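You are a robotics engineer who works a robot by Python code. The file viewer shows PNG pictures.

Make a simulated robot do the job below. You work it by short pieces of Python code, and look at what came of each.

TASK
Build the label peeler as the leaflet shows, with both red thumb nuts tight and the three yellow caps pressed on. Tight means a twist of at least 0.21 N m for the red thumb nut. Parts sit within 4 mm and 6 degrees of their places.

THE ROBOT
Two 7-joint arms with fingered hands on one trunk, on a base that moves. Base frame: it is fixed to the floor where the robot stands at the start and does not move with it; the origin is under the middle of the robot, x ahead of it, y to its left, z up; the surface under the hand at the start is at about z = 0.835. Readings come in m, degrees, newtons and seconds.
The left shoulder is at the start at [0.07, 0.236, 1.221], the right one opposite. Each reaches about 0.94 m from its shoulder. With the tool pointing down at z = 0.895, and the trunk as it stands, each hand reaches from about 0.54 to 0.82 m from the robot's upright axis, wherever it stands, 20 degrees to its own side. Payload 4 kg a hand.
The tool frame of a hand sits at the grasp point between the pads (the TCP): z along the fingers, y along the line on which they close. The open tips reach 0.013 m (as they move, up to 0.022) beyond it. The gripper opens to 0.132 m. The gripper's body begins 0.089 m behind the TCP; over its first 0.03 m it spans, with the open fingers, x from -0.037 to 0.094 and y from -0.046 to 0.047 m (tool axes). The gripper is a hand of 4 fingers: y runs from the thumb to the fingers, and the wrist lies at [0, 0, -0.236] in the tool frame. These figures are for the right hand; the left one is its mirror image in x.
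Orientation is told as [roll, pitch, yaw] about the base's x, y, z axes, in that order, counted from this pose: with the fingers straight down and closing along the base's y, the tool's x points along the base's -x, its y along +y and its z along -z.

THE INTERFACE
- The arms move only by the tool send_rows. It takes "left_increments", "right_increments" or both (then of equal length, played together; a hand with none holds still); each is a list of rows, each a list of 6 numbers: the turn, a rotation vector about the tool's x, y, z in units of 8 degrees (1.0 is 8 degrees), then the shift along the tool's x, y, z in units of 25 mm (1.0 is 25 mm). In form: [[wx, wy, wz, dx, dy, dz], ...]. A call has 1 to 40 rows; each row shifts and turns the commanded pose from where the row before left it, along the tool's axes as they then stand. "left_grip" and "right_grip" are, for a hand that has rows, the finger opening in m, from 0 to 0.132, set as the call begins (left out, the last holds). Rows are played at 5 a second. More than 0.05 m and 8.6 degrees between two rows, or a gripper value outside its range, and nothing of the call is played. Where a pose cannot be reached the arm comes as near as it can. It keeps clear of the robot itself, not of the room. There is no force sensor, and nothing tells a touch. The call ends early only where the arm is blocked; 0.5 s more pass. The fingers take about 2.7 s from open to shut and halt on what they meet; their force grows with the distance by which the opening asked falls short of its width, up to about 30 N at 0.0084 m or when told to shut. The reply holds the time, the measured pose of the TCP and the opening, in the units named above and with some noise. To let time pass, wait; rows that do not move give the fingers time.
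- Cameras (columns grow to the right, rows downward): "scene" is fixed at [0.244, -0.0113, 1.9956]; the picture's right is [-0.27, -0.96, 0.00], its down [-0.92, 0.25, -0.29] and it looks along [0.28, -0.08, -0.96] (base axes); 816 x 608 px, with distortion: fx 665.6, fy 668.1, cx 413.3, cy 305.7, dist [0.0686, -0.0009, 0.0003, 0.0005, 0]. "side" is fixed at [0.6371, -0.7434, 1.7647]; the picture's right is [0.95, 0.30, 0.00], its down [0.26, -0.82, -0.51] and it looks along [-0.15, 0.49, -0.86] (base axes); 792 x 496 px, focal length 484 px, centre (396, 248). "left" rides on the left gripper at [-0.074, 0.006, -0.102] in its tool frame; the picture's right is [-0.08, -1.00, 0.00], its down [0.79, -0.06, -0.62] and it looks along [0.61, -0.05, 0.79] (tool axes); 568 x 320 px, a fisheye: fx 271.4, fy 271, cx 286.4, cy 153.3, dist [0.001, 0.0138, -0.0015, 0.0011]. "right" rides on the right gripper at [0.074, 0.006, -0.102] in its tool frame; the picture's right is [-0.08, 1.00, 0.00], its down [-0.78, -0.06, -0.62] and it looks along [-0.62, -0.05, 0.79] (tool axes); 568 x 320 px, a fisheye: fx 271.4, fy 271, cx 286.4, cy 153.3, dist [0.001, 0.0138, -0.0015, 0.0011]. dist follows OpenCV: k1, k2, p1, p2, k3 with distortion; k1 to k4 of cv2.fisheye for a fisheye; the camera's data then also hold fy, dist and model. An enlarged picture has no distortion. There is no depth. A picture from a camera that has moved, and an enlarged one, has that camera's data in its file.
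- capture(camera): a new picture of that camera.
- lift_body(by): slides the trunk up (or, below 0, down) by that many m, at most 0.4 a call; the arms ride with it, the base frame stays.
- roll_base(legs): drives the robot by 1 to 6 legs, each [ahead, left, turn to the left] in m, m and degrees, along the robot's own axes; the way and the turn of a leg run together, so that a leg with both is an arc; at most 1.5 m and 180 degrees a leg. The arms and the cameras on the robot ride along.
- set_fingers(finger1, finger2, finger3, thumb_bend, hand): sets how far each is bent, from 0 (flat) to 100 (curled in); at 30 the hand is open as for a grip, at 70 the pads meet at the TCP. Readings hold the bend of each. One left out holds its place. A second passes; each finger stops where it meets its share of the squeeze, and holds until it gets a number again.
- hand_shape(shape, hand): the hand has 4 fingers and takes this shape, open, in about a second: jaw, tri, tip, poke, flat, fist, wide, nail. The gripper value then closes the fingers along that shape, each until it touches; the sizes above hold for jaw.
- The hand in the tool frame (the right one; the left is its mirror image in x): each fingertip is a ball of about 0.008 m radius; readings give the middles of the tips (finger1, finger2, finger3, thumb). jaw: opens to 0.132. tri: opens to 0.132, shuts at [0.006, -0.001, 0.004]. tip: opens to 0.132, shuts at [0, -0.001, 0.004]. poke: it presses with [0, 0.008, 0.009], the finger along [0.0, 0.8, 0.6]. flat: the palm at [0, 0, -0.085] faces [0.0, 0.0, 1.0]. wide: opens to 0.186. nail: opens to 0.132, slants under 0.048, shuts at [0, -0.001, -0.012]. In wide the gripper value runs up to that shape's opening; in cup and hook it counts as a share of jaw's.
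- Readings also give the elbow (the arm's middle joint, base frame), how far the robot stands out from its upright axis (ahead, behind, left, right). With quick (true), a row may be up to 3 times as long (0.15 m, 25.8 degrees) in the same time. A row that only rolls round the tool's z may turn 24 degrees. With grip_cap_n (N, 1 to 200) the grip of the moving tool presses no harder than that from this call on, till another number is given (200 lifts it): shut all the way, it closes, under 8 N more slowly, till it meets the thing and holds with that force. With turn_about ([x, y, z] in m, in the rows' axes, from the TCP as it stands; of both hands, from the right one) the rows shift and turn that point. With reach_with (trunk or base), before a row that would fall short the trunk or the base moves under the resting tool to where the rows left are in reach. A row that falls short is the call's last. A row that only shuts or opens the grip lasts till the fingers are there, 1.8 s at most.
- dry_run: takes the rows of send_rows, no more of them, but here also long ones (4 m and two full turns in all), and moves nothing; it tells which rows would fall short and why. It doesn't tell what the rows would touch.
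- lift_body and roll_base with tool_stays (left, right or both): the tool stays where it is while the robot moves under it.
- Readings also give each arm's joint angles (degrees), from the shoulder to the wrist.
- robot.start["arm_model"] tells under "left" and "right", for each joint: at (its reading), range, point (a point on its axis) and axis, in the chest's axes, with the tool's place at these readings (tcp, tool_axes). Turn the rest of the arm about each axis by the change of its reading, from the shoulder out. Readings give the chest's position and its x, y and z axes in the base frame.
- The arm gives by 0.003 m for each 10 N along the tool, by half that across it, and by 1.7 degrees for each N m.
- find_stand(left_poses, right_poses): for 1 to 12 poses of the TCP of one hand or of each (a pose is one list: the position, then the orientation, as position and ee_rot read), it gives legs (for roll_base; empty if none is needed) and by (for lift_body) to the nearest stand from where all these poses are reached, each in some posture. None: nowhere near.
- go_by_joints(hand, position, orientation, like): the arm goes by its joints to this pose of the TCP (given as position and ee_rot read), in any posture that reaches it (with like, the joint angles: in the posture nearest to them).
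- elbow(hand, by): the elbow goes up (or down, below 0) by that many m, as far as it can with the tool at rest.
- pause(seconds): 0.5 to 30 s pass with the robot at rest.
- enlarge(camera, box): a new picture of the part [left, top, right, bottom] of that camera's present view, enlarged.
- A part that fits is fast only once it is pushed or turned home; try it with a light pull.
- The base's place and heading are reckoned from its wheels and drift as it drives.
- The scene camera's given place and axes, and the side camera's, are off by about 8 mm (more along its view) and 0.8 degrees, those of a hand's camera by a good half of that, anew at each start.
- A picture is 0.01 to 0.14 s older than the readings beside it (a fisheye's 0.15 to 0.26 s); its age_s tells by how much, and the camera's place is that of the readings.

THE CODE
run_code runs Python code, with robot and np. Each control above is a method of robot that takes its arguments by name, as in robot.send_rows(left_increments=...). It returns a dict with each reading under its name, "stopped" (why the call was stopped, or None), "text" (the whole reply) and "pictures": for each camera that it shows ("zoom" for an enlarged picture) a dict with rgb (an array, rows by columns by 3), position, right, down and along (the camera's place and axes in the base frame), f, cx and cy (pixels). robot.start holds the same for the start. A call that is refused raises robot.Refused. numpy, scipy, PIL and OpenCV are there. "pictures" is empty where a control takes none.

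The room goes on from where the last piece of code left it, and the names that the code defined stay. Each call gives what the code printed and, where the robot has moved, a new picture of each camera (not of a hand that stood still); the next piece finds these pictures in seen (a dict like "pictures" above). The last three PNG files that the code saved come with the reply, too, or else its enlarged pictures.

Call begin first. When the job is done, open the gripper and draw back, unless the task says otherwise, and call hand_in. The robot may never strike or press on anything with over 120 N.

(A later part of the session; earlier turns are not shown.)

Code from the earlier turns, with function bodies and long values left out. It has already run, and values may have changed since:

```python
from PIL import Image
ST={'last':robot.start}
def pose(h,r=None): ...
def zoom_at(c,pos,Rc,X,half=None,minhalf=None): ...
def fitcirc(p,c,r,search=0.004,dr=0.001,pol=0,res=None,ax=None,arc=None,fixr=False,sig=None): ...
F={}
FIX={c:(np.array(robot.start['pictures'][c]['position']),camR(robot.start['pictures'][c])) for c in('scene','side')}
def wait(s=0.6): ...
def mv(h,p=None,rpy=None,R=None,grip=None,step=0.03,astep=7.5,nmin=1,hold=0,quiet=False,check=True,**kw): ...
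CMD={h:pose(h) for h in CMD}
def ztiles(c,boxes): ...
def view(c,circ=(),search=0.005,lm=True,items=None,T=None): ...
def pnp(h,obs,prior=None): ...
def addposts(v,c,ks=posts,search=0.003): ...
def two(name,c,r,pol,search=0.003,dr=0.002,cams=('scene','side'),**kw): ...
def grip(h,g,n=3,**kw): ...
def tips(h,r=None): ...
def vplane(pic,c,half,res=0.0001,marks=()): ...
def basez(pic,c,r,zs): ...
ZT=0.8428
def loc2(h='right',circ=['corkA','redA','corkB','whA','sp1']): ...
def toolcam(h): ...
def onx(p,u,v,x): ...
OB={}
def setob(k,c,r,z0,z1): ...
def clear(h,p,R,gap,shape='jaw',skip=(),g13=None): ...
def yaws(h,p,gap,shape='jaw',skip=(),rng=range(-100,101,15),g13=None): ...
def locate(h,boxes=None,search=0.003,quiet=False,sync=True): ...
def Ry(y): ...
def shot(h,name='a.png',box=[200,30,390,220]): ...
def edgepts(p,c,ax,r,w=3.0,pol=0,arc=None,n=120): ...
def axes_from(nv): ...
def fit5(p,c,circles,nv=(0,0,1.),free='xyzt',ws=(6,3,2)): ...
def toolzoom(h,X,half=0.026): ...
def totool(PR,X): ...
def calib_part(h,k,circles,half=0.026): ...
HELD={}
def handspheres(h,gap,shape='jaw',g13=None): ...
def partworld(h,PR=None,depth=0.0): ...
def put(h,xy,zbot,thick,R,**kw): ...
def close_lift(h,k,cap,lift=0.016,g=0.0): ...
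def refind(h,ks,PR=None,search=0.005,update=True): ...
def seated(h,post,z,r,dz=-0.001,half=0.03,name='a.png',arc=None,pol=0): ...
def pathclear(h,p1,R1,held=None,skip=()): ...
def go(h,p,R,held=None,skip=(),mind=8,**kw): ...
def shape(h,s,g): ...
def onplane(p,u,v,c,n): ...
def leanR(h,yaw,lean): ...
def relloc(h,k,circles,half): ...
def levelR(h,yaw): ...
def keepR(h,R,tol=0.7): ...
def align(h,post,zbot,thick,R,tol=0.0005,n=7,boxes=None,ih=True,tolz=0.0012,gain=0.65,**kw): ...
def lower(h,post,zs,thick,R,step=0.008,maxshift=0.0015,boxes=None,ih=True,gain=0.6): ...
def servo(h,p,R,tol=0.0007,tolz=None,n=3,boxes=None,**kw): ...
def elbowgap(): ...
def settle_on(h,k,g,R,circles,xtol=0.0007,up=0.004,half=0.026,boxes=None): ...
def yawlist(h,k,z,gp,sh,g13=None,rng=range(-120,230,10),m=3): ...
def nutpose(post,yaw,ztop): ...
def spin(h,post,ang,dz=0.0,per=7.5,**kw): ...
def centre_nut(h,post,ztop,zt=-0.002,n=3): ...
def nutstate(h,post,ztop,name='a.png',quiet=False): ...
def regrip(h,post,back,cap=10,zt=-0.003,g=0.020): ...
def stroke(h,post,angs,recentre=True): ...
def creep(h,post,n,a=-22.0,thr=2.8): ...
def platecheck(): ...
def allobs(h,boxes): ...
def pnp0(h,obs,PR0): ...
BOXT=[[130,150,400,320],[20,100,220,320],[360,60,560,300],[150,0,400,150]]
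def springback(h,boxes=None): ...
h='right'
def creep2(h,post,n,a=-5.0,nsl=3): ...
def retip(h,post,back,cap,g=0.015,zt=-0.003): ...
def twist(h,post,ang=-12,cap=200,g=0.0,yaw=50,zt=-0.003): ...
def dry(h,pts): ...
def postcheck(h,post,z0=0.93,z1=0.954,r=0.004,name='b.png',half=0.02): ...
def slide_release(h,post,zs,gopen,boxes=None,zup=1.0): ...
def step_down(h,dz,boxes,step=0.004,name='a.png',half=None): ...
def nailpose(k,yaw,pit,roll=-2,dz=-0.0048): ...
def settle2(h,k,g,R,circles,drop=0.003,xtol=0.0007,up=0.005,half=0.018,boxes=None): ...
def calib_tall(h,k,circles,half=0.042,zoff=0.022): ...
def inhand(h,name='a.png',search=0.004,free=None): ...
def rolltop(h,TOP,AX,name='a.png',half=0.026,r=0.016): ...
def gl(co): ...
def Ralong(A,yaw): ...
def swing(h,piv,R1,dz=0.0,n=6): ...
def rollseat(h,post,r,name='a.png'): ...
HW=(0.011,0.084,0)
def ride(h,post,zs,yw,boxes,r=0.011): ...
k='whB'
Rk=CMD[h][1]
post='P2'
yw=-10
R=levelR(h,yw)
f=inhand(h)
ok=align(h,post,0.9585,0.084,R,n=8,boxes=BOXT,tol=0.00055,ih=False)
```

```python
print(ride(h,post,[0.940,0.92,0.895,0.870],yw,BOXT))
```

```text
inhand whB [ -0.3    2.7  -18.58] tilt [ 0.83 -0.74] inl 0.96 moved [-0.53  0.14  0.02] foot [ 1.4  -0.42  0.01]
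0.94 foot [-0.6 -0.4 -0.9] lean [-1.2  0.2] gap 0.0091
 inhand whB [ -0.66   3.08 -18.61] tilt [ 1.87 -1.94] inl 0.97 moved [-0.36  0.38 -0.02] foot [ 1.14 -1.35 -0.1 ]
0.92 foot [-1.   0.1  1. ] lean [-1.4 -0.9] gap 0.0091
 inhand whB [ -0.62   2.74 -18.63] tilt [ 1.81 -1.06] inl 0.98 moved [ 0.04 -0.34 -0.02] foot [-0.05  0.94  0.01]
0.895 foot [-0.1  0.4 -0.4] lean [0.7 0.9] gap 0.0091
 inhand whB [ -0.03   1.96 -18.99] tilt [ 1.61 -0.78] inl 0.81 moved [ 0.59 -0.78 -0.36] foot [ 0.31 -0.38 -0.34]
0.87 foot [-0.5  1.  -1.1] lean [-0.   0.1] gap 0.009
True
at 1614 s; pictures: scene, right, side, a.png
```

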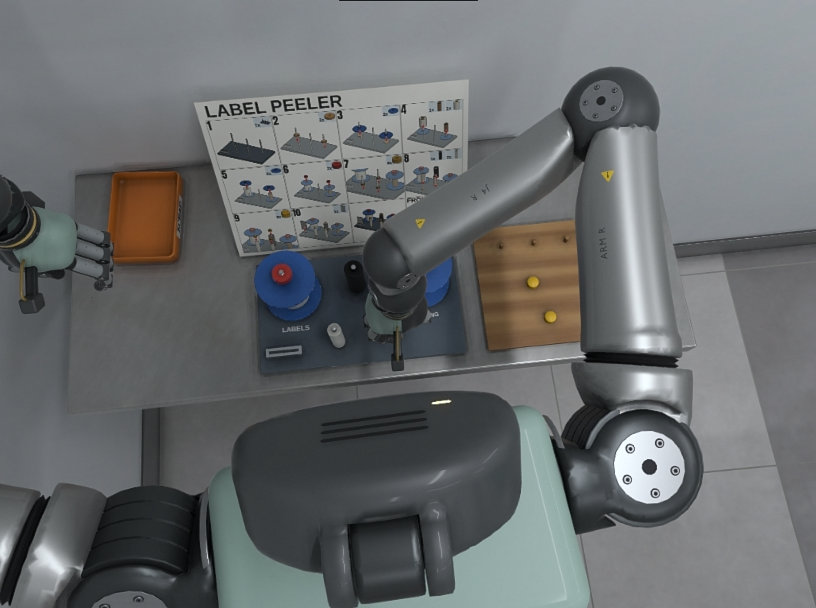

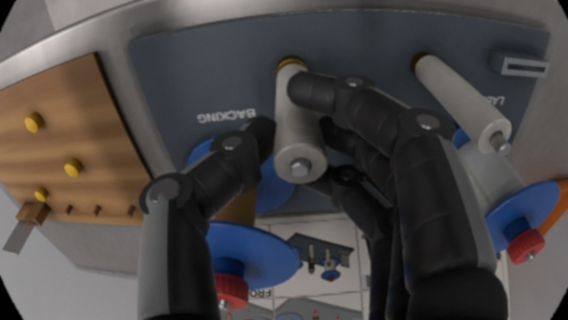

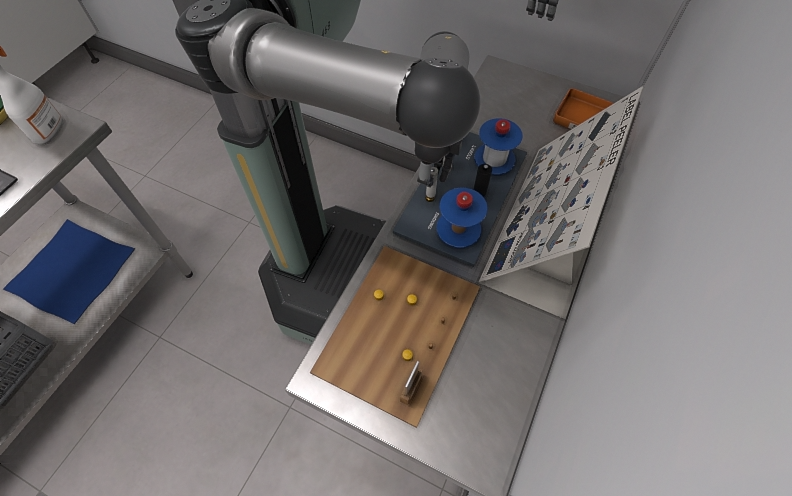

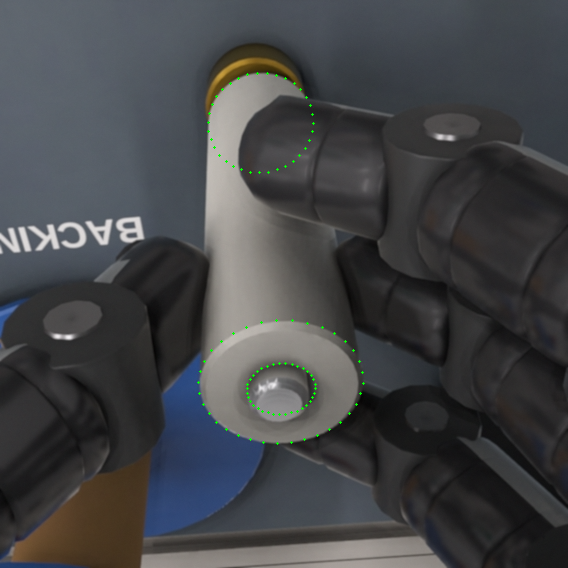

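```python
mv(h,CMD[h][0]+[0,0,-0.006],step=0.004,quiet=True);wait()
grip(h,0.034,1);wait(1.2)
go(h,CMD[h][0]+[0,0,0.08],CMD[h][1],skip=[post,'sp'+post],step=0.012);locate(h,BOXT);rollseat(h,post,0.0109,'b.png')
setob('whB',F[post]['c'],0.011,0.85,0.946)
for k in('cap1','cap2','cap3'): print(F[k]);yawlist(h,k,ZT+0.0135,0.034,'jaw',g13=0.006,m=15)
k='cap2';R=Ry(30);g=np.array([*F[k]['c'][:2],ZT+0.0135])+R@[0,-0.001,0]
go(h,np.array([0.52,-0.08,1.025]),Ry(0))
go(h,np.array([0.54,-0.29,1.02]),R)
go(h,g+[0,0,0.035],R,skip=[k]);locate(h)
Image.fromarray(toolzoom(h,totool(ST[h],F[k]['c']),0.016)['rgb']).save('a.png')
```

```text
go right [0.5155, -0.0706, 1.0071] [1.1, -1.7, -10.1] gap 0.035 q [112, 18, -111, 132, -66, 4, 118] elb [0.5367, -0.3327, 1.4347] clear (np.float64(35.2), 'dR2')
 loc right 20 [ 0.5156 -0.0711  1.0076] [  1.07  -1.65 -10.01] -cmd [ 0.1 -0.5  0.5] -meas [ 0.1 -0.5  0.5] sd [0.12 0.16 0.2 ]
P2 roller top z on the axis 0.9456 side [0.08 0.51] inl 0.93
{'c': array([ 0.4769, -0.3439,  0.8549]), 'r': 0.009, 'pol': 0}
cap1 [(-90, 16.1, 'cap2'), (-80, 15.5, 'cap2'), (-70, 15.1, 'cap2'), (-20, 19.4, 'cap2'), (-10, 24.1, 'cap2'), (0, 27.9, 'cap2'), (10, 31.1, 'cap2'), (20, 34.4, 'cap2'), (30, 38.3, 'cap2'), (40, 39.2, 'cap2'), (50, 33.1, 'cap2'), (60, 27.4, 'cap2'), (70, 22.0, 'cap2'), (80, 17.7, 'cap2'), (90, 15.1, 'cap2'), (110, 16.0, 'cap2'), (120, 19.3, 'cap2'), (130, 24.1, 'cap2'), (140, 29.7, 'cap2'), (150, 35.6, 'cap2'), (160, 40.8, 'cap2'), (170, 36.6, 'cap2'), (180, 33.0, 'cap2'), (190, 29.9, 'cap2'), (200, 26.2, 'cap2'), (210, 22.6, 'cap2'), (220, 17.4, 'cap2')]
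{'c': array([ 0.5465, -0.3341,  0.8549]), 'r': 0.009, 'pol': 0}
cap2 [(-120, 27.4, 'cap1'), (-110, 22.0, 'cap1'), (-100, 17.7, 'cap1'), (-90, 15.1, 'cap1'), (-70, 16.0, 'cap1'), (-60, 19.3, 'cap1'), (-50, 24.1, 'cap1'), (-40, 29.7, 'cap1'), (-30, 35.6, 'cap1'), (-20, 40.8, 'cap1'), (-10, 36.6, 'cap1'), (0, 33.0, 'cap1'), (10, 29.9, 'cap1'), (20, 26.2, 'cap1'), (30, 22.6, 'cap1'), (40, 17.4, 'cap1'), (90, 16.1, 'cap1'), (100, 15.5, 'cap1'), (110, 15.1, 'cap1'), (160, 19.4, 'cap1'), (170, 24.1, 'cap1'), (180, 27.9, 'cap1'), (190, 31.1, 'cap1'), (200, 34.4, 'cap1'), (210, 38.3, 'cap1'), (220, 39.2, 'cap1')]
{'c': array([ 0.5712, -0.451 ,  0.8548]), 'r': 0.009, 'pol': 0}
cap3 []
go right [0.521, -0.0786, 1.0248] [0.0, 0.0, 0.3] gap 0.035 q [114, 19, -110, 131, -66, 9, 106] elb [0.5267, -0.3433, 1.4478] clear (np.float64(43.4), 'P2')
go right [0.5386, -0.2899, 1.0196] [0.3, 0.1, 29.8] gap 0.035 q [122, 56, -126, 133, -72, 7, 39] elb [0.3913, -0.5192, 1.4193] clear (np.float64(48.8), 'nutR')
go right [0.5459, -0.3352, 0.8921] [0.0, -0.1, 29.7] gap 0.035 q [98, 61, -124, 121, -64, -10, 22] elb [0.3912, -0.5398, 1.3297] clear (np.float64(34.8), 'cap1')
 loc right 0 [ 0.5459 -0.3352  0.8921] [ 0.  -0.1 29.7] -cmd [0. 0. 0.] -meas [0. 0. 0.] sd [0.7 0.7 0.7]
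at 1627 s; pictures: scene, right, side, b.png, a.png
```

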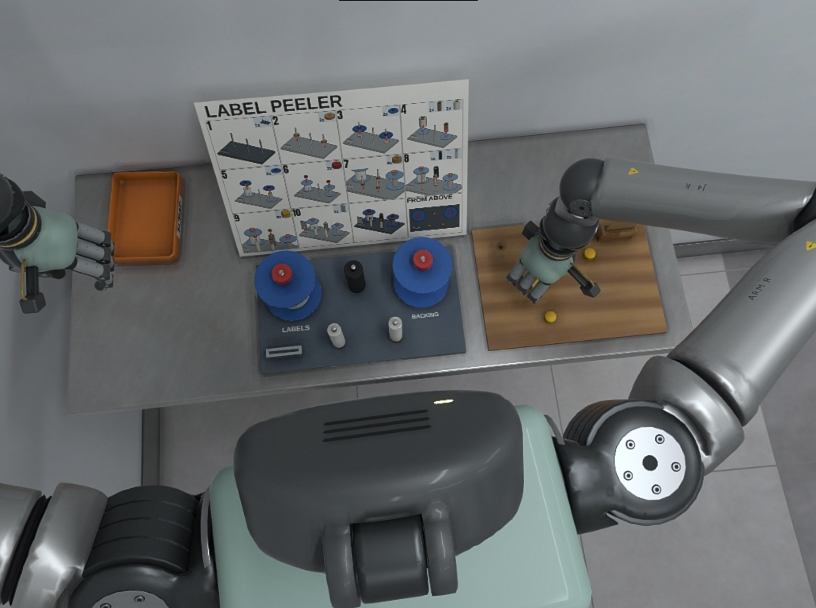

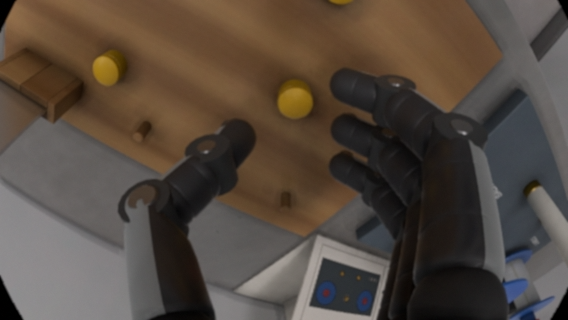

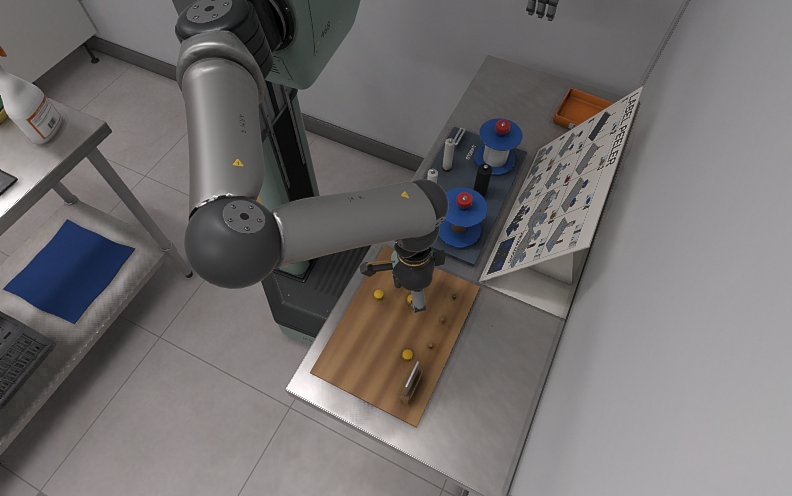

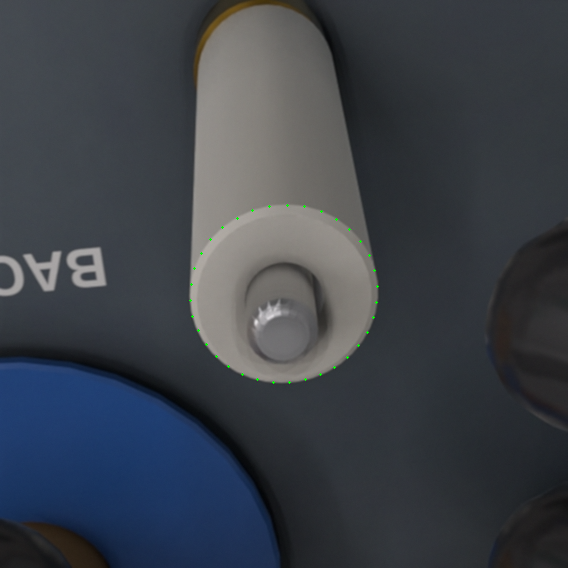

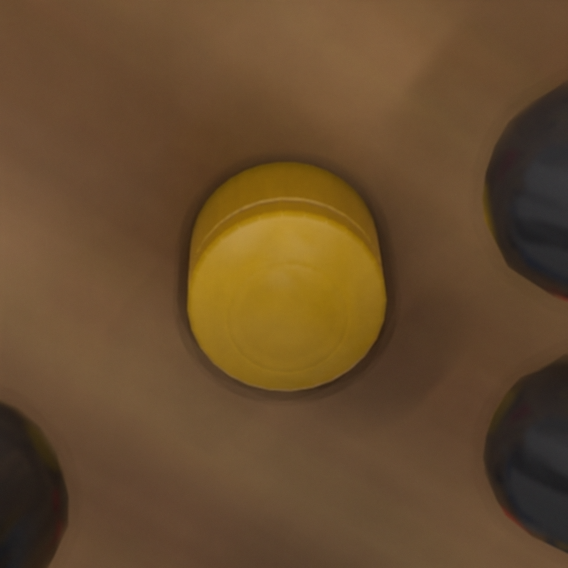

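```python
Image.fromarray(toolzoom(h,totool(ST[h],F['cap3']['c']-[0,0,0.005]),0.016)['rgb']).save('b.png')
yawlist(h,'cap3',ZT+0.0135,0.032,'jaw',g13=0.006,m=0)
```

```text
cap3 [(-60, 1.6, 'hold0'), (-50, 4.7, 'hold0'), (-40, 8.6, 'hold0'), (-30, 11.7, 'peel2'), (-20, 7.8, 'peel2'), (-10, 5.3, 'peel1'), (0, 4.1, 'hold2'), (80, 4.5, 'peel0'), (90, 5.5, 'peel0'), (100, 6.4, 'peel10'), (110, 5.5, 'peel9'), (120, 7.6, 'peel7'), (130, 4.7, 'hold0'), (140, 1.6, 'hold0')]
at 1627 s; pictures: b.png
```

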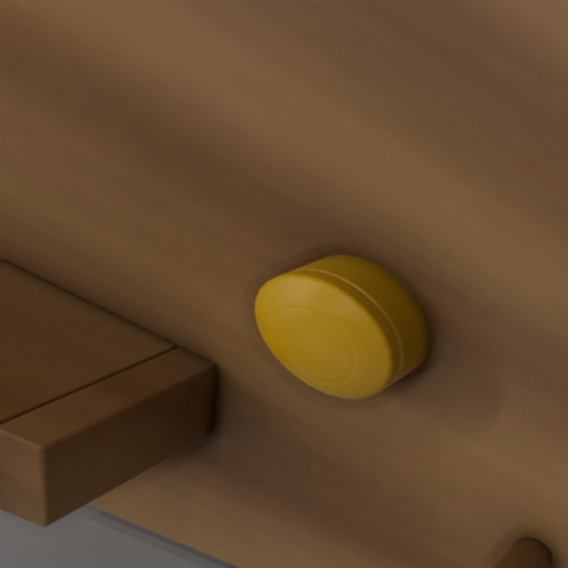

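```python
shape(h,'nail',0.028)
for k in('cap1','cap2','cap3'): yawlist(h,k,ZT-0.0045,0.028,'nail',m=6)
k='cap2';g,R=nailpose(k,30,0)
def capview(h,k,PR=None,name='a.png',circ=None,free='xr'):
    PR=PR or pose(h);n=PR[1].T@[0,0,-1.];c=totool(PR,[*F[k]['c'][:2],ZT+0.0115]);z_=toolzoom(h,c+0.004*n,0.017)
    f0=fitcirc(z_,c,0.0098,0.004,0.0002,0,ax=axes_from(n),arc=(100,260),fixr=True)
    f_=fit5(z_,f0['c'],circ or CAP,n,free=free);Image.fromarray(f_['vis']).save(name)
    W=PR[0]+PR[1]@f_['c'];print(k,(f_['c']*1000).round(2),'r',(np.array(f_['r'])*1000).round(2),'inl %.2f'%f_['inl'],'world-F',((W-F[k]['c'])[:2]*1000).round(2));return f_
CAP=[(0.0098,0,0,(100,260)),(0.010,0.0112,0,(-75,75))]
go(h,g+[0,0,0.022],R,skip=[k],step=0.01)
for i in range(3): wait(0.5);capview(h,k)
```

```text
cap1 [(-40, 10.5, 'cap2'), (-30, 22.0, 'cap2'), (-20, 32.6, 'cap2'), (-10, 42.9, 'cap2'), (0, 52.4, 'cap2'), (10, 53.9, 'cap2'), (20, 49.8, 'cap2'), (30, 44.8, 'cap2'), (40, 37.9, 'cap2'), (50, 30.2, 'cap2'), (60, 22.3, 'cap2'), (70, 14.6, 'cap2'), (80, 7.9, 'cap2'), (120, 10.4, 'cap2'), (130, 17.7, 'cap2'), (140, 25.6, 'cap2'), (150, 33.4, 'cap2'), (160, 41.0, 'cap2'), (170, 47.1, 'cap2'), (180, 51.2, 'cap3'), (190, 36.6, 'cap3'), (200, 23.7, 'cap3'), (210, 19.3, 'cap3'), (220, 26.3, 'cap3')]
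cap2 [(-120, 22.3, 'cap1'), (-110, 14.6, 'cap1'), (-100, 7.9, 'cap1'), (-60, 10.4, 'cap1'), (-50, 17.7, 'cap1'), (-40, 25.6, 'cap1'), (-30, 33.4, 'cap1'), (-20, 40.2, 'dR1'), (-10, 40.0, 'dR1'), (0, 38.4, 'dR1'), (10, 43.4, 'dR1'), (20, 46.9, 'cap3'), (30, 38.8, 'cap1'), (40, 28.2, 'cap1'), (50, 17.2, 'cap1'), (140, 10.5, 'cap1'), (150, 22.0, 'cap1'), (160, 19.9, 'cap3'), (190, 7.1, 'cap3'), (220, 14.0, 'cap3')]
cap3 []
go right [0.5457, -0.3332, 0.8622] [1.8, -0.2, 30.3] gap 0.0299 q [94, 60, -125, 117, -60, -11, 19] elb [0.3959, -0.5345, 1.3155] clear (np.float64(48.5), 'cap1')
cap2 [-1.08 -1.09  7.87] r [10.15 10.3 ] inl 0.58 world-F [0.63 0.67]
cap2 [-1.11 -1.08  7.87] r [10.15 10.31] inl 0.57 world-F [0.65 0.69]
cap2 [-1.13 -1.1   7.87] r [10.14 10.31] inl 0.57 world-F [0.58 0.69]
at 1634 s; pictures: scene, right, side, a.png
```

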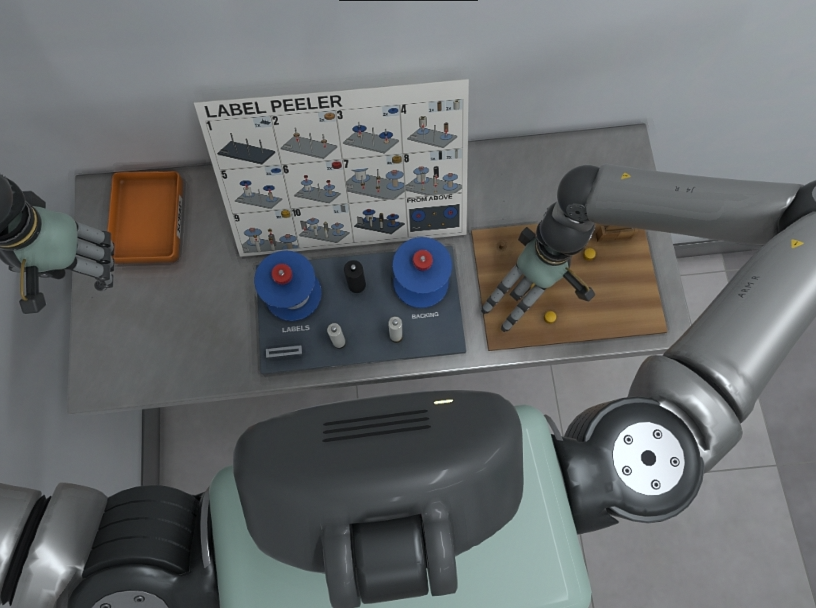

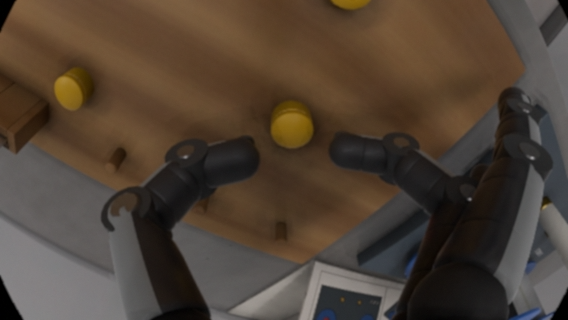

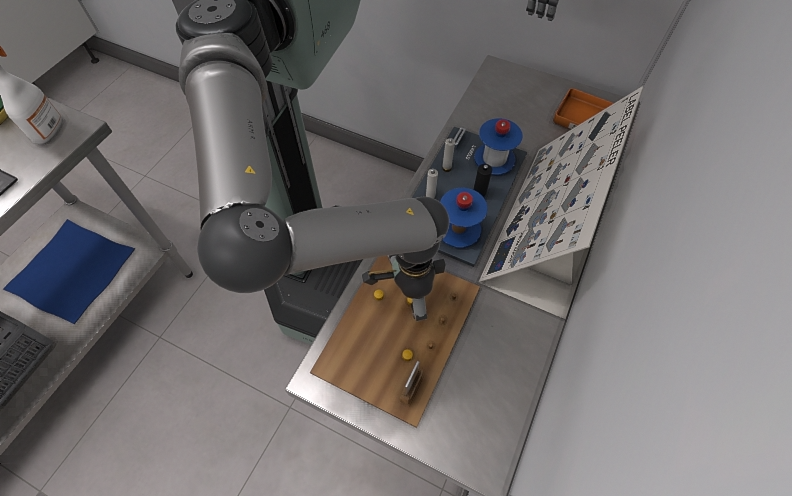

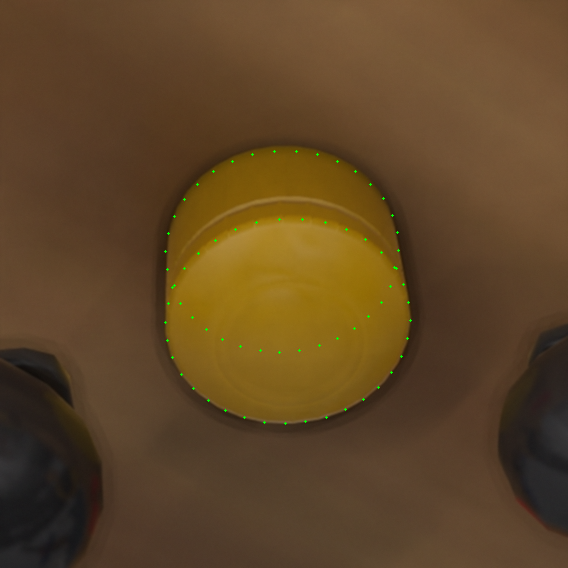

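```python
PR=pose(h);n=PR[1].T@[0,0,-1.];c=np.array([-0.0011,-0.0011,0.0079]);z_=toolzoom(h,c+0.004*n,0.017)
for off in np.arange(0.011,0.0141,0.0005):
    f_=fit5(z_,c,[(0.010,0,0,(100,260)),(0.010,0,0,(-60,60)),(0.010,off,0,(-75,75))],n,free='xz',ws=(8,4,2))
    W=PR[0]+PR[1]@f_['c'];print('%.4f'%off,(f_['c']*1000).round(2),'inl %.2f'%f_['inl'],'shoulder over tray %.2f'%((W[2]-ZT)*1000),((W-F[k]['c'])[:2]*1000).round(2))
    if abs(off-0.012)<1e-5: Image.fromarray(f_['vis']).save('a.png')
```

```text
0.0110 [-1.51 -1.11  8.19] inl 0.54 shoulder over tray 11.19 [0.91 0.88]
0.0115 [ 0.69 -1.05  5.37] inl 0.82 shoulder over tray 14.00 [-0.98 -0.26]
0.0120 [ 0.07 -1.07  6.16] inl 0.72 shoulder over tray 13.21 [-0.45  0.06]
0.0125 [-0.61 -1.1   7.02] inl 0.67 shoulder over tray 12.36 [0.14 0.4 ]
0.0130 [-1.35 -1.12  7.96] inl 0.74 shoulder over tray 11.41 [0.78 0.79]
0.0135 [-1.62 -1.13  8.34] inl 0.61 shoulder over tray 11.03 [1.01 0.92]
0.0140 [-1.57 -1.12  8.27] inl 0.58 shoulder over tray 11.10 [0.96 0.9 ]
at 1634 s; pictures: a.png
```

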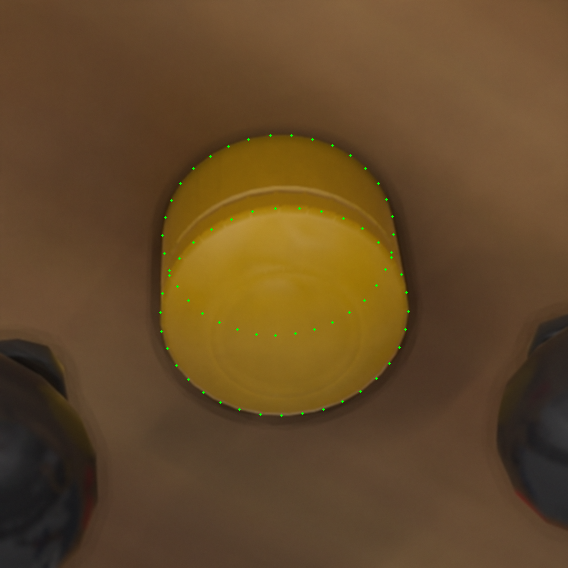

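```python
CAP=[(0.0101,0,0,(100,260)),(0.0100,0,0,(-60,60)),(0.0101,0.012,0,(-75,75))]
def capview(h,k,name='a.png',free='x',quiet=False,zt=None):
    PR=pose(h);n=PR[1].T@[0,0,-1.];c=totool(PR,[*F[k]['c'][:2],ZT+0.012])
    if zt is not None: c=c+n*(zt-c[2])/n[2]
    z_=toolzoom(h,c+0.004*n,0.017)
    f0=fitcirc(z_,c,0.0101,0.004,0.0002,0,ax=axes_from(n),arc=(100,260),fixr=True)
    f_=fit5(z_,f0['c'],CAP,n,free=free);Image.fromarray(f_['vis']).save(name)
    print(k,(f_['c']*1000).round(2),'r',(np.array(f_['r'])*1000).round(2),'inl %.2f'%f_['inl'],'z',PR[0][2]);return f_
def capsettle(h,k,g,R):
    def err(f_): e=f_['c']+0.005*f_['n']-[0,-0.0008,0];e=CMD[h][1]@(e*[1,1,0]);e[2]=0;return e
    tg=g+[0,0,0.006];mv(h,tg,R=R,step=0.008,quiet=True);wait()
    for i in range(4):
        e=err(capview(h,k,free='xz'))
        if np.linalg.norm(e)<0.0008: break
        mv(h,CMD[h][0]+0.7*e,quiet=True);wait()
    dz=g[2]-ST['last'][h+'_position'][2]
    mv(h,CMD[h][0]+[0,0,dz],quiet=True);wait()
    for i in range(3):
        f_=capview(h,k,free='xz');e=err(f_)
        if abs((f_['c']+0.005*f_['n'])[0])<0.0008 or i==2: break
        mv(h,CMD[h][0]+0.8*e+[0,0,0.002],quiet=True);mv(h,CMD[h][0]+[0,0,-0.002],quiet=True);wait()
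    f_=capview(h,k,free='xr');tips(h)
    HELD[h]=dict(k=k,circles=[(r_,)+tuple(c_[1:]) for r_,c_ in zip(f_['r'],CAP)],c=f_['c'],n=f_['n'],half=0.017,zoff=0.004,cap=True)
capsettle(h,k,g,R)
```

```text
cap2 [ -0.98   1.81 -13.18] r [10.1 10.  10.1] inl 0.66 z 0.8406
cap2 [ -0.08   0.82 -11.72] r [10.1 10.  10.1] inl 0.68 z 0.8418
cap2 [ -0.02   0.83 -11.92] r [10.1 10.  10.1] inl 0.66 z 0.8417
cap2 [  0.72  -0.21 -11.53] r [10.1 10.  10.1] inl 0.66 z 0.842
cap2 [  0.1   -0.41 -13.98] r [10.1 10.  10.1] inl 0.67 z 0.8399
cap2 [  0.86  -0.38 -14.92] r [ 9.98 10.17  9.94] inl 0.84 z 0.8399
nail gap 0.0291 bend [2.0, 66.0, 1.0, 50.0] [[23.0, 102.5, -12.7], [0.7, 22.7, -11.1], [-23.3, 103.6, -13.3], [-0.4, -22.3, -12.9]]
at 1641 s; pictures: scene, right, side, a.png
```

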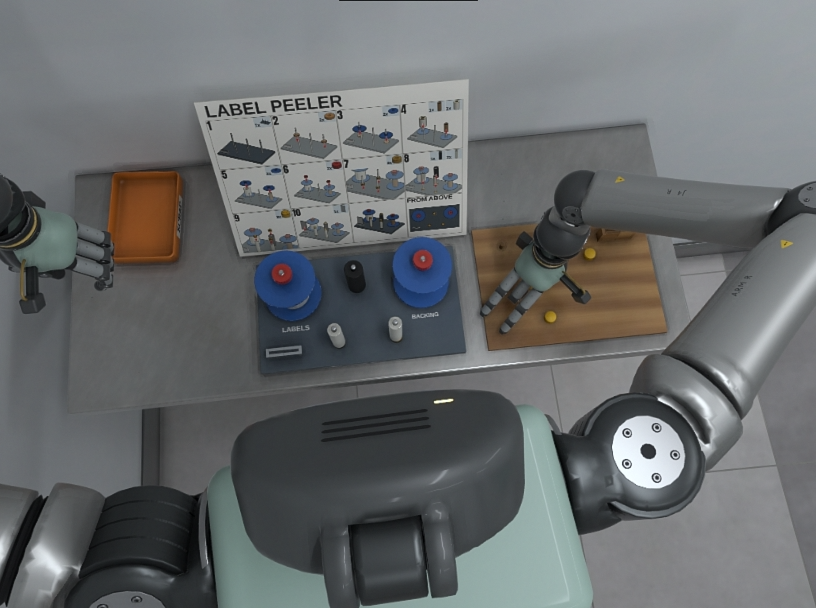

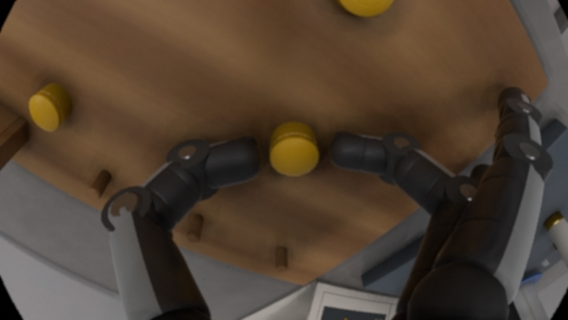

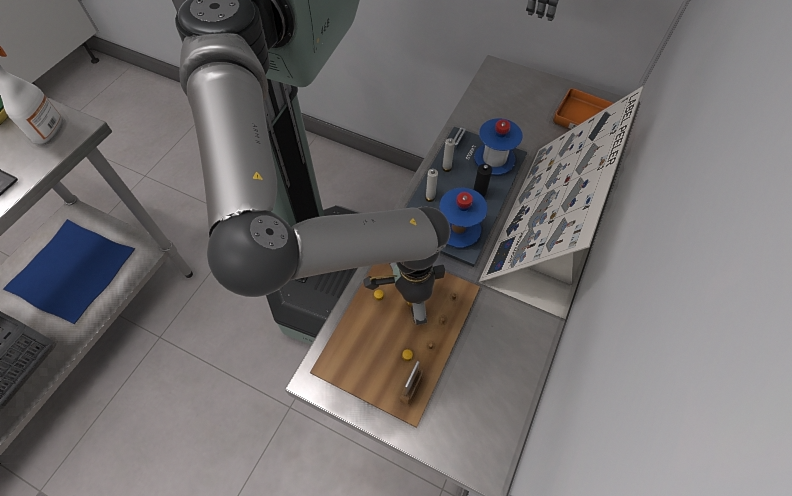

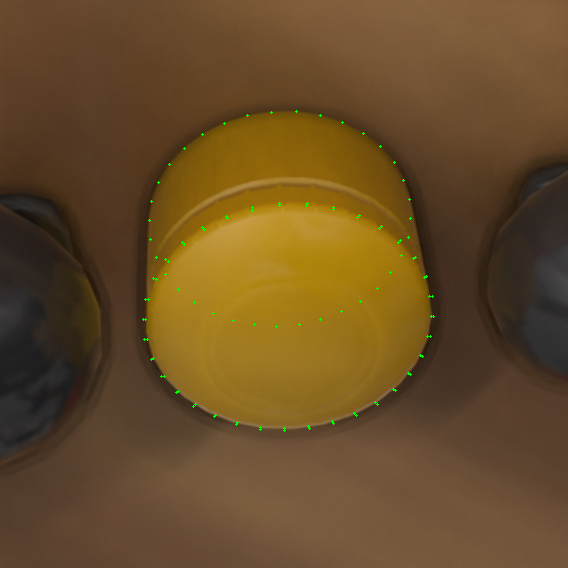

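```python
Hd=HELD[h];z_=toolzoom(h,Hd['c']+0.004*Hd['n'],0.017)
f_=fit5(z_,Hd['c'],[(0.00998,0,0,(110,250)),(0.010,0.0022,1,(-55,55)),(0.00996,0.012,0,(-70,70))],Hd['n'],free='r',ws=(4,3,2));print(np.array(f_['r'])*1000,f_['inl']);Image.fromarray(f_['vis']).save('c.png')
CAP2=[(f_['r'][0],0,0,(110,250)),(f_['r'][1],0.0022,1,(-55,55)),(f_['r'][2],0.012,0,(-70,70))];Hd['circles']=CAP2
_inhand1=inhand
def inhand(h,name='a.png',search=0.004,free=None):
    Hd=HELD[h]
    if not Hd.get('cap'): return _inhand1(h,name,search,free)
    z=toolzoom(h,Hd['c']+Hd['zoff']*Hd['n'],Hd['half']);cc=Hd['circles'];ax=axes_from(Hd['n']);out=[]
    f0=fitcirc(z,Hd['c'],cc[0][0],search,0.0001,0,ax=ax,arc=cc[0][3],fixr=True)
    for c0 in([Hd['c']]+([f0['c']] if f0 else [])):
        f1=fit5(z,c0,[cc[0],cc[2]],Hd['n'],free='xz',ws=(10,5,3))
        out.append(fit5(z,f1['c'],cc,Hd['n'],free=free or 'xzt',ws=(6,4,3,2)))
    f=max(out,key=lambda f:f['inl'])
    print(' inhand',Hd['k'],(f['c']*1000).round(2),'tilt',np.degrees(np.arcsin(f['n'][:2])).round(2),'inl %.2f'%f['inl'],'moved',((f['c']-Hd['c'])*1000).round(2))
    Hd['c']=f['c'];Hd['n']=f['n'];Image.fromarray(f['vis']).save(name);return f
inhand(h)
f=close_lift(h,k,6,lift=0.024,g=0.0)
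```

```text
[10.0024 10.2638  9.9337] 0.8444444444444444
 inhand cap2 [  0.86  -0.37 -14.91] tilt [-0.26 -2.06] inl 0.84 moved [0.   0.02 0.01]
nail gap 0.0152 bend [15.0, 72.0, 15.0, 53.0] [[23.2, 90.3, -3.2], [0.0, 14.0, -10.4], [-22.6, 89.3, -2.6], [0.2, -19.3, -12.5]]
 inhand cap2 [  1.32  -2.11 -15.63] tilt [-0.77  2.04] inl 0.81 moved [ 0.46 -1.74 -0.72]
nail gap 0.0147 bend [15.0, 71.0, 15.0, 53.0] [[22.7, 90.1, -3.3], [-0.8, 15.3, -10.1], [-22.4, 90.7, -3.0], [0.2, -19.3, -12.5]]
 inhand cap2 [  1.29  -1.56 -15.  ] tilt [-0.5  -0.79] inl 0.79 moved [-0.03  0.55  0.63]
at 1646 s; pictures: scene, right, side, c.png, b.png, a.png
```

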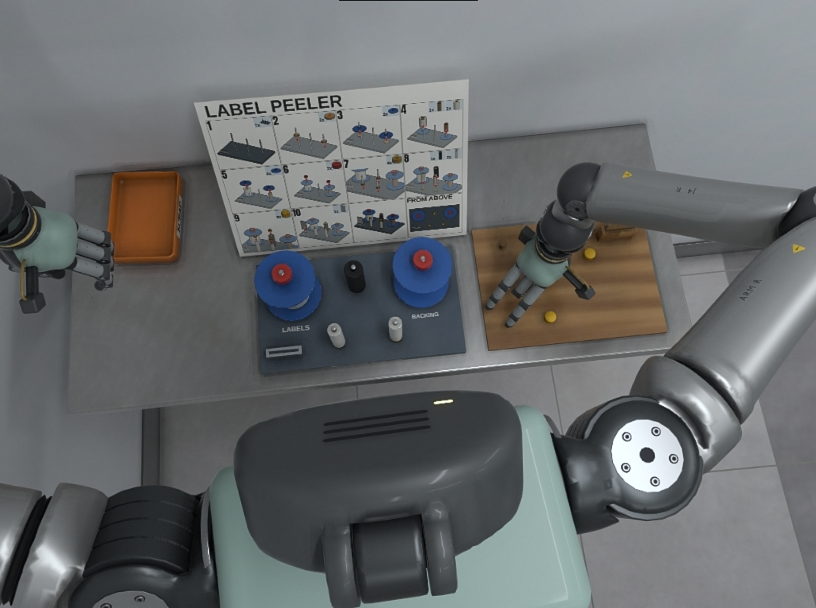

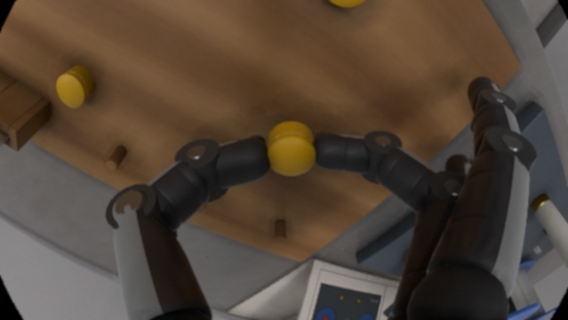

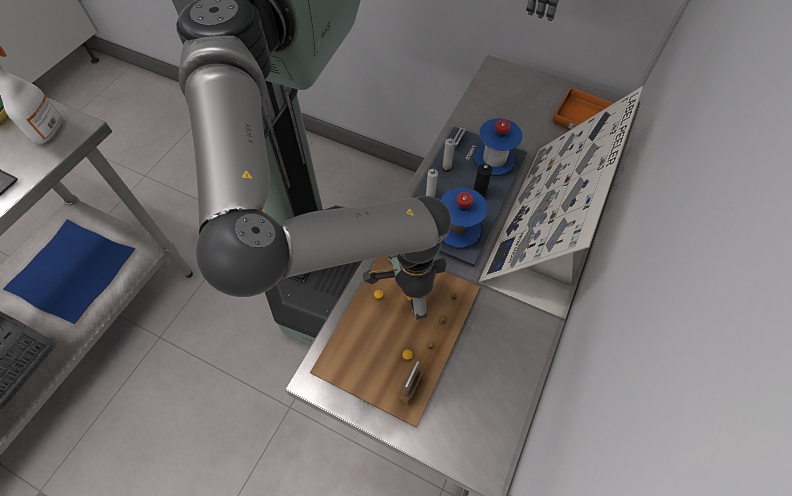

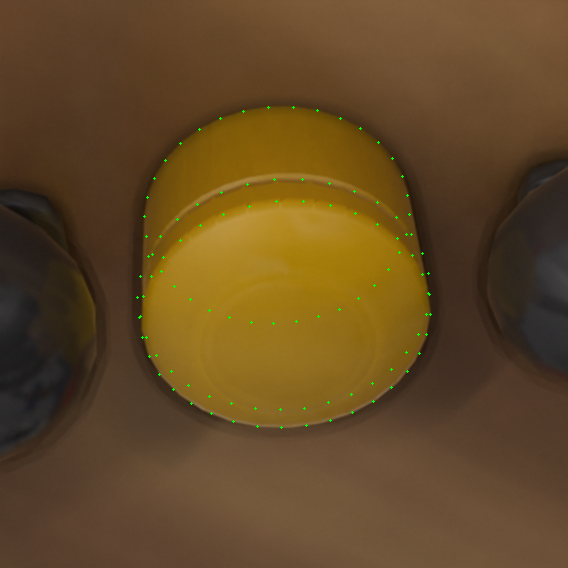

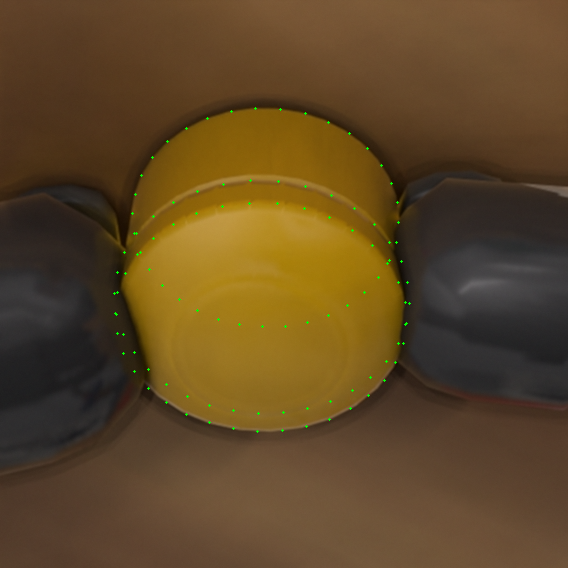

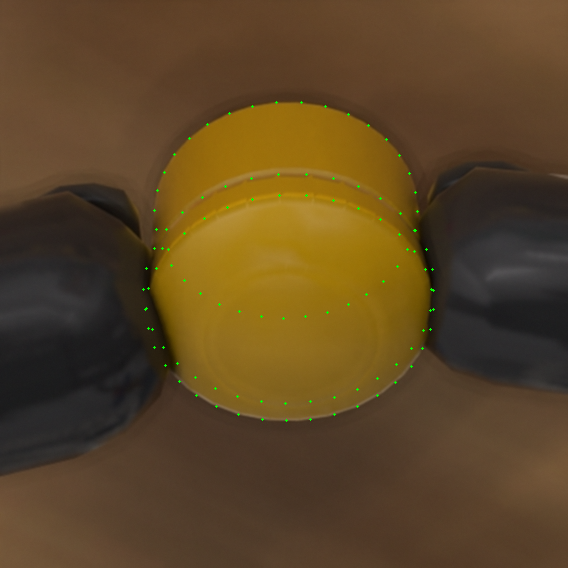

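```python
del OB[k];HC=(0.010,0.012,0);Rk=CMD[h][1]
go(h,CMD[h][0]+[0,0,0.04],Rk,held=HC,step=0.015)
go(h,np.array([0.55,-0.29,1.02]),Ry(45),held=HC,step=0.02)
post='PM';yw=60;R=levelR(h,yw)
go(h,put(h,F[post]['c'][:2],1.02,0.012,R),R,held=HC,step=0.025)
go(h,put(h,F[post]['c'][:2],0.985,0.012,R),R,held=HC,step=0.015,skip=[post,'blk'])
align(h,post,0.974,0.012,R,n=1,boxes=BOXT);postcheck(h,post,z0=0.947)
print([(z__,clear(h,put(h,F[post]['c'][:2],z__,0.012,R),R,0.028,'nail',[post,'blk'])) for z__ in(0.955,0.946)])
```

```text
go right [0.5471, -0.3338, 0.9025] [2.2, 0.3, 30.3] gap 0.0147 q [95, 63, -118, 120, -68, -7, 21] elb [0.3836, -0.5429, 1.3224] clear (np.float64(49.3), 'held-cap1')
go right [0.5481, -0.2877, 1.0208] [-0.1, 0.1, 44.8] gap 0.0147 q [116, 57, -118, 132, -76, 6, 24] elb [0.3992, -0.5211, 1.3957] clear (np.float64(65.5), 'dR2')
go right [0.6205, -0.0255, 1.0153] [0.4, 0.4, 59.7] gap 0.0154 q [107, 10, -109, 105, -71, 12, 30] elb [0.5543, -0.2898, 1.4168] clear (np.float64(41.0), 'PR')
go right [0.622, -0.0256, 0.983] [0.9, 0.7, 60.3] gap 0.0154 q [104, 10, -111, 103, -69, 10, 28] elb [0.5595, -0.2889, 1.3926] clear (np.float64(29.4), 'P1')
 loc right 14 [ 0.6226 -0.0258  0.9706] [ 0.83  0.7  60.32] -cmd [ 0.5 -0.9 -0.4] -meas [-0.1 -1.8 -0.1] sd [0.09 0.09 0.1 ]
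 inhand cap2 [  1.32  -2.24 -15.03] tilt [-0.48  2.49] inl 0.79 moved [ 0.03 -0.68 -0.02]
  err [ 0.49 -0.91 -0.37] lean [-2.99  1.46]
[(0.955, (np.float64(12.7), 'P1')), (0.946, (np.float64(7.4), 'whA'))]
at 1656 s; pictures: scene, right, side, a.png, b.png
```

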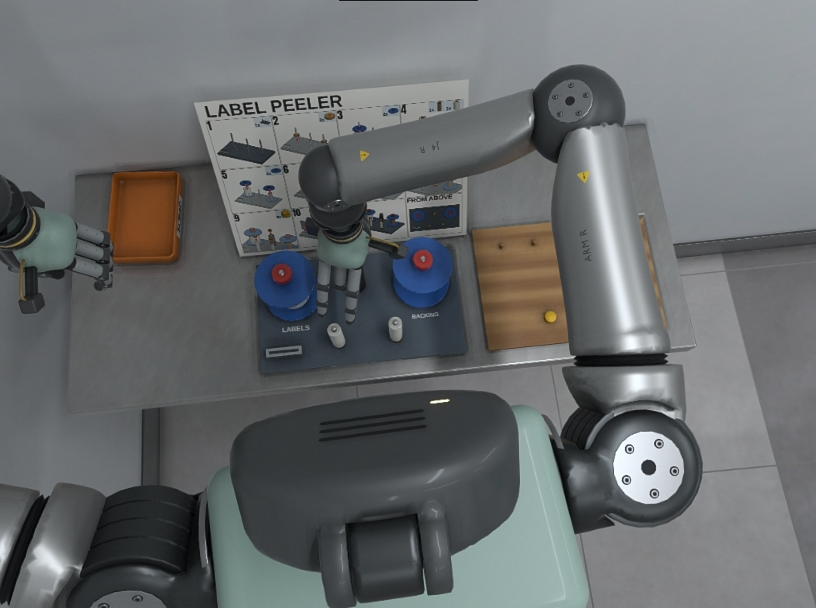

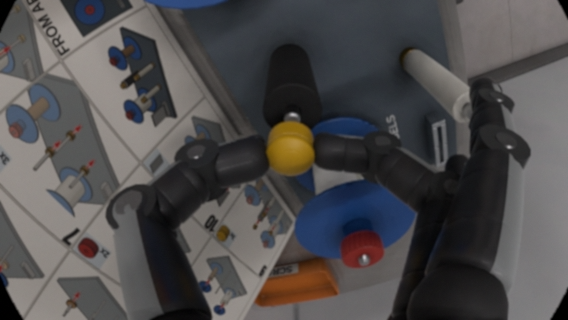

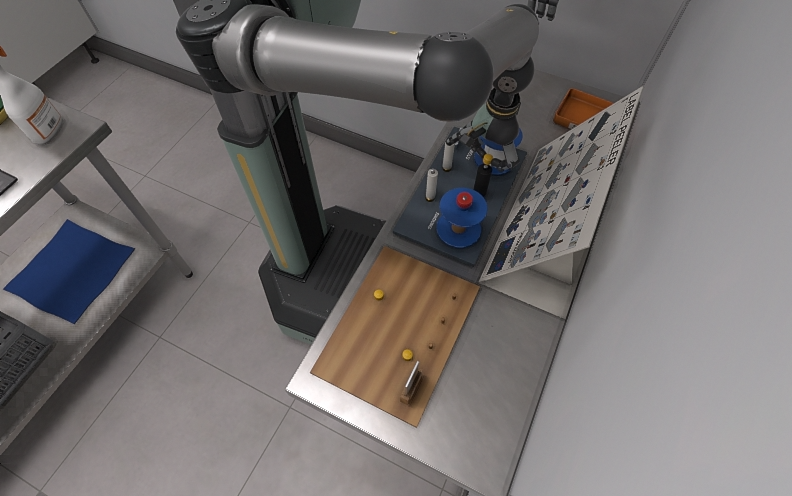

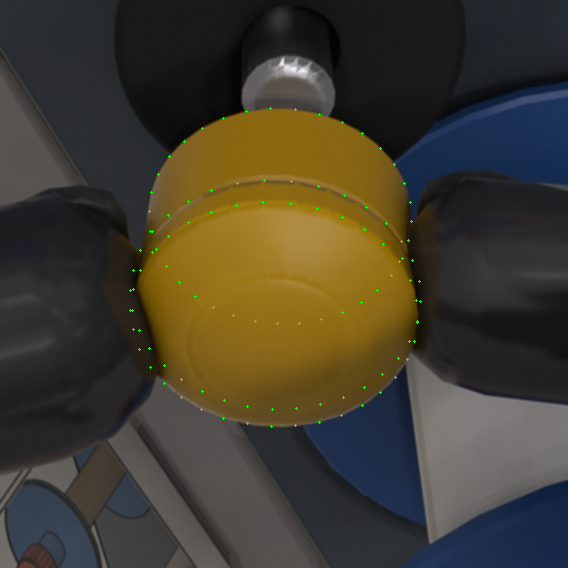

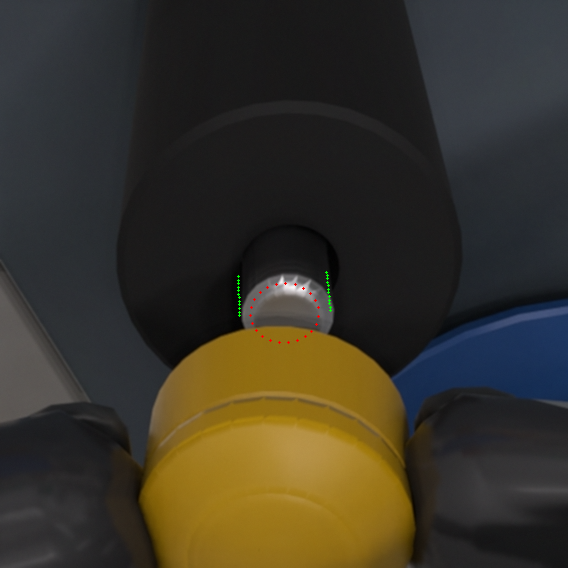

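```python
R=levelR(h,yw)
align(h,post,0.962,0.012,R,n=1,boxes=BOXT);R=levelR(h,yw)
ok=align(h,post,0.958,0.012,R,n=8,boxes=BOXT,tol=0.0005);print(ok)
def capstate(h,post,boxes,name='a.png'):
    locate(h,boxes);tips(h);inhand(h,name)
    print('  bottom-tip',((partworld(h,ST[h],0.012)-F[post]['c'])*1000).round(2),'lean',np.degrees((ST[h][1]@HELD[h]['n'])[:2]).round(1))
if ok:
    mv(h,CMD[h][0]+[0,0,-0.006],step=0.003,quiet=True);wait();capstate(h,post,BOXT)
Image.fromarray(zoom_at('side',*FIX['side'],F[post]['c'],half=0.04)['rgb']).save('b.png')
```

```text
loc right 15 [ 0.6221 -0.0246  0.9595] [-2.57  0.32 59.94] -cmd [-0.2  0.4  0.6] -meas [-0.2 -1.2 -0.3] sd [0.09 0.09 0.1 ]
 inhand cap2 [  1.4   -2.22 -15.15] tilt [-0.46  2.51] inl 0.81 moved [ 0.08  0.03 -0.12]
  err [-0.24  0.32  0.76] lean [0.13 0.09]
 loc right 14 [ 0.6239 -0.025   0.9556] [-2.57  0.32 59.94] -cmd [ 1.6 -0.1  0.8] -meas [-0.5 -1.9  0.7] sd [0.1  0.09 0.1 ]
 inhand cap2 [  1.4   -2.22 -15.16] tilt [-0.45  2.52] inl 0.81 moved [ 0. -0. -0.]
  err [ 1.56 -0.12  0.84] lean [0.11 0.09]
  err [0.34 0.7  0.33] lean [0.12 0.1 ]
  err [0.35 0.67 0.28] lean [0.12 0.09]
  err [ 0.03 -0.11 -0.5 ] lean [0.09 0.09]
True
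 loc right 13 [ 0.6224 -0.0244  0.9487] [-2.58  0.32 59.94] -cmd [-0.   0.6  0.4] -meas [-0.2 -1.2 -0.5] sd [0.1 0.1 0.1]
nail gap 0.0127 bend [15.0, 72.0, 15.0, 54.0] [[23.0, 90.8, -2.2], [0.5, 12.4, -10.4], [-22.4, 90.7, -3.0], [0.0, -18.0, -13.3]]
 inhand cap2 [  2.02  -2.12 -15.4 ] tilt [-0.89  0.  ] inl 0.77 moved [ 0.62  0.1  -0.25]
  bottom-tip [ 0.13 -0.2  -1.84] lean [ 2.5 -0.8]
at 1663 s; pictures: scene, right, side, a.png, b.png
```

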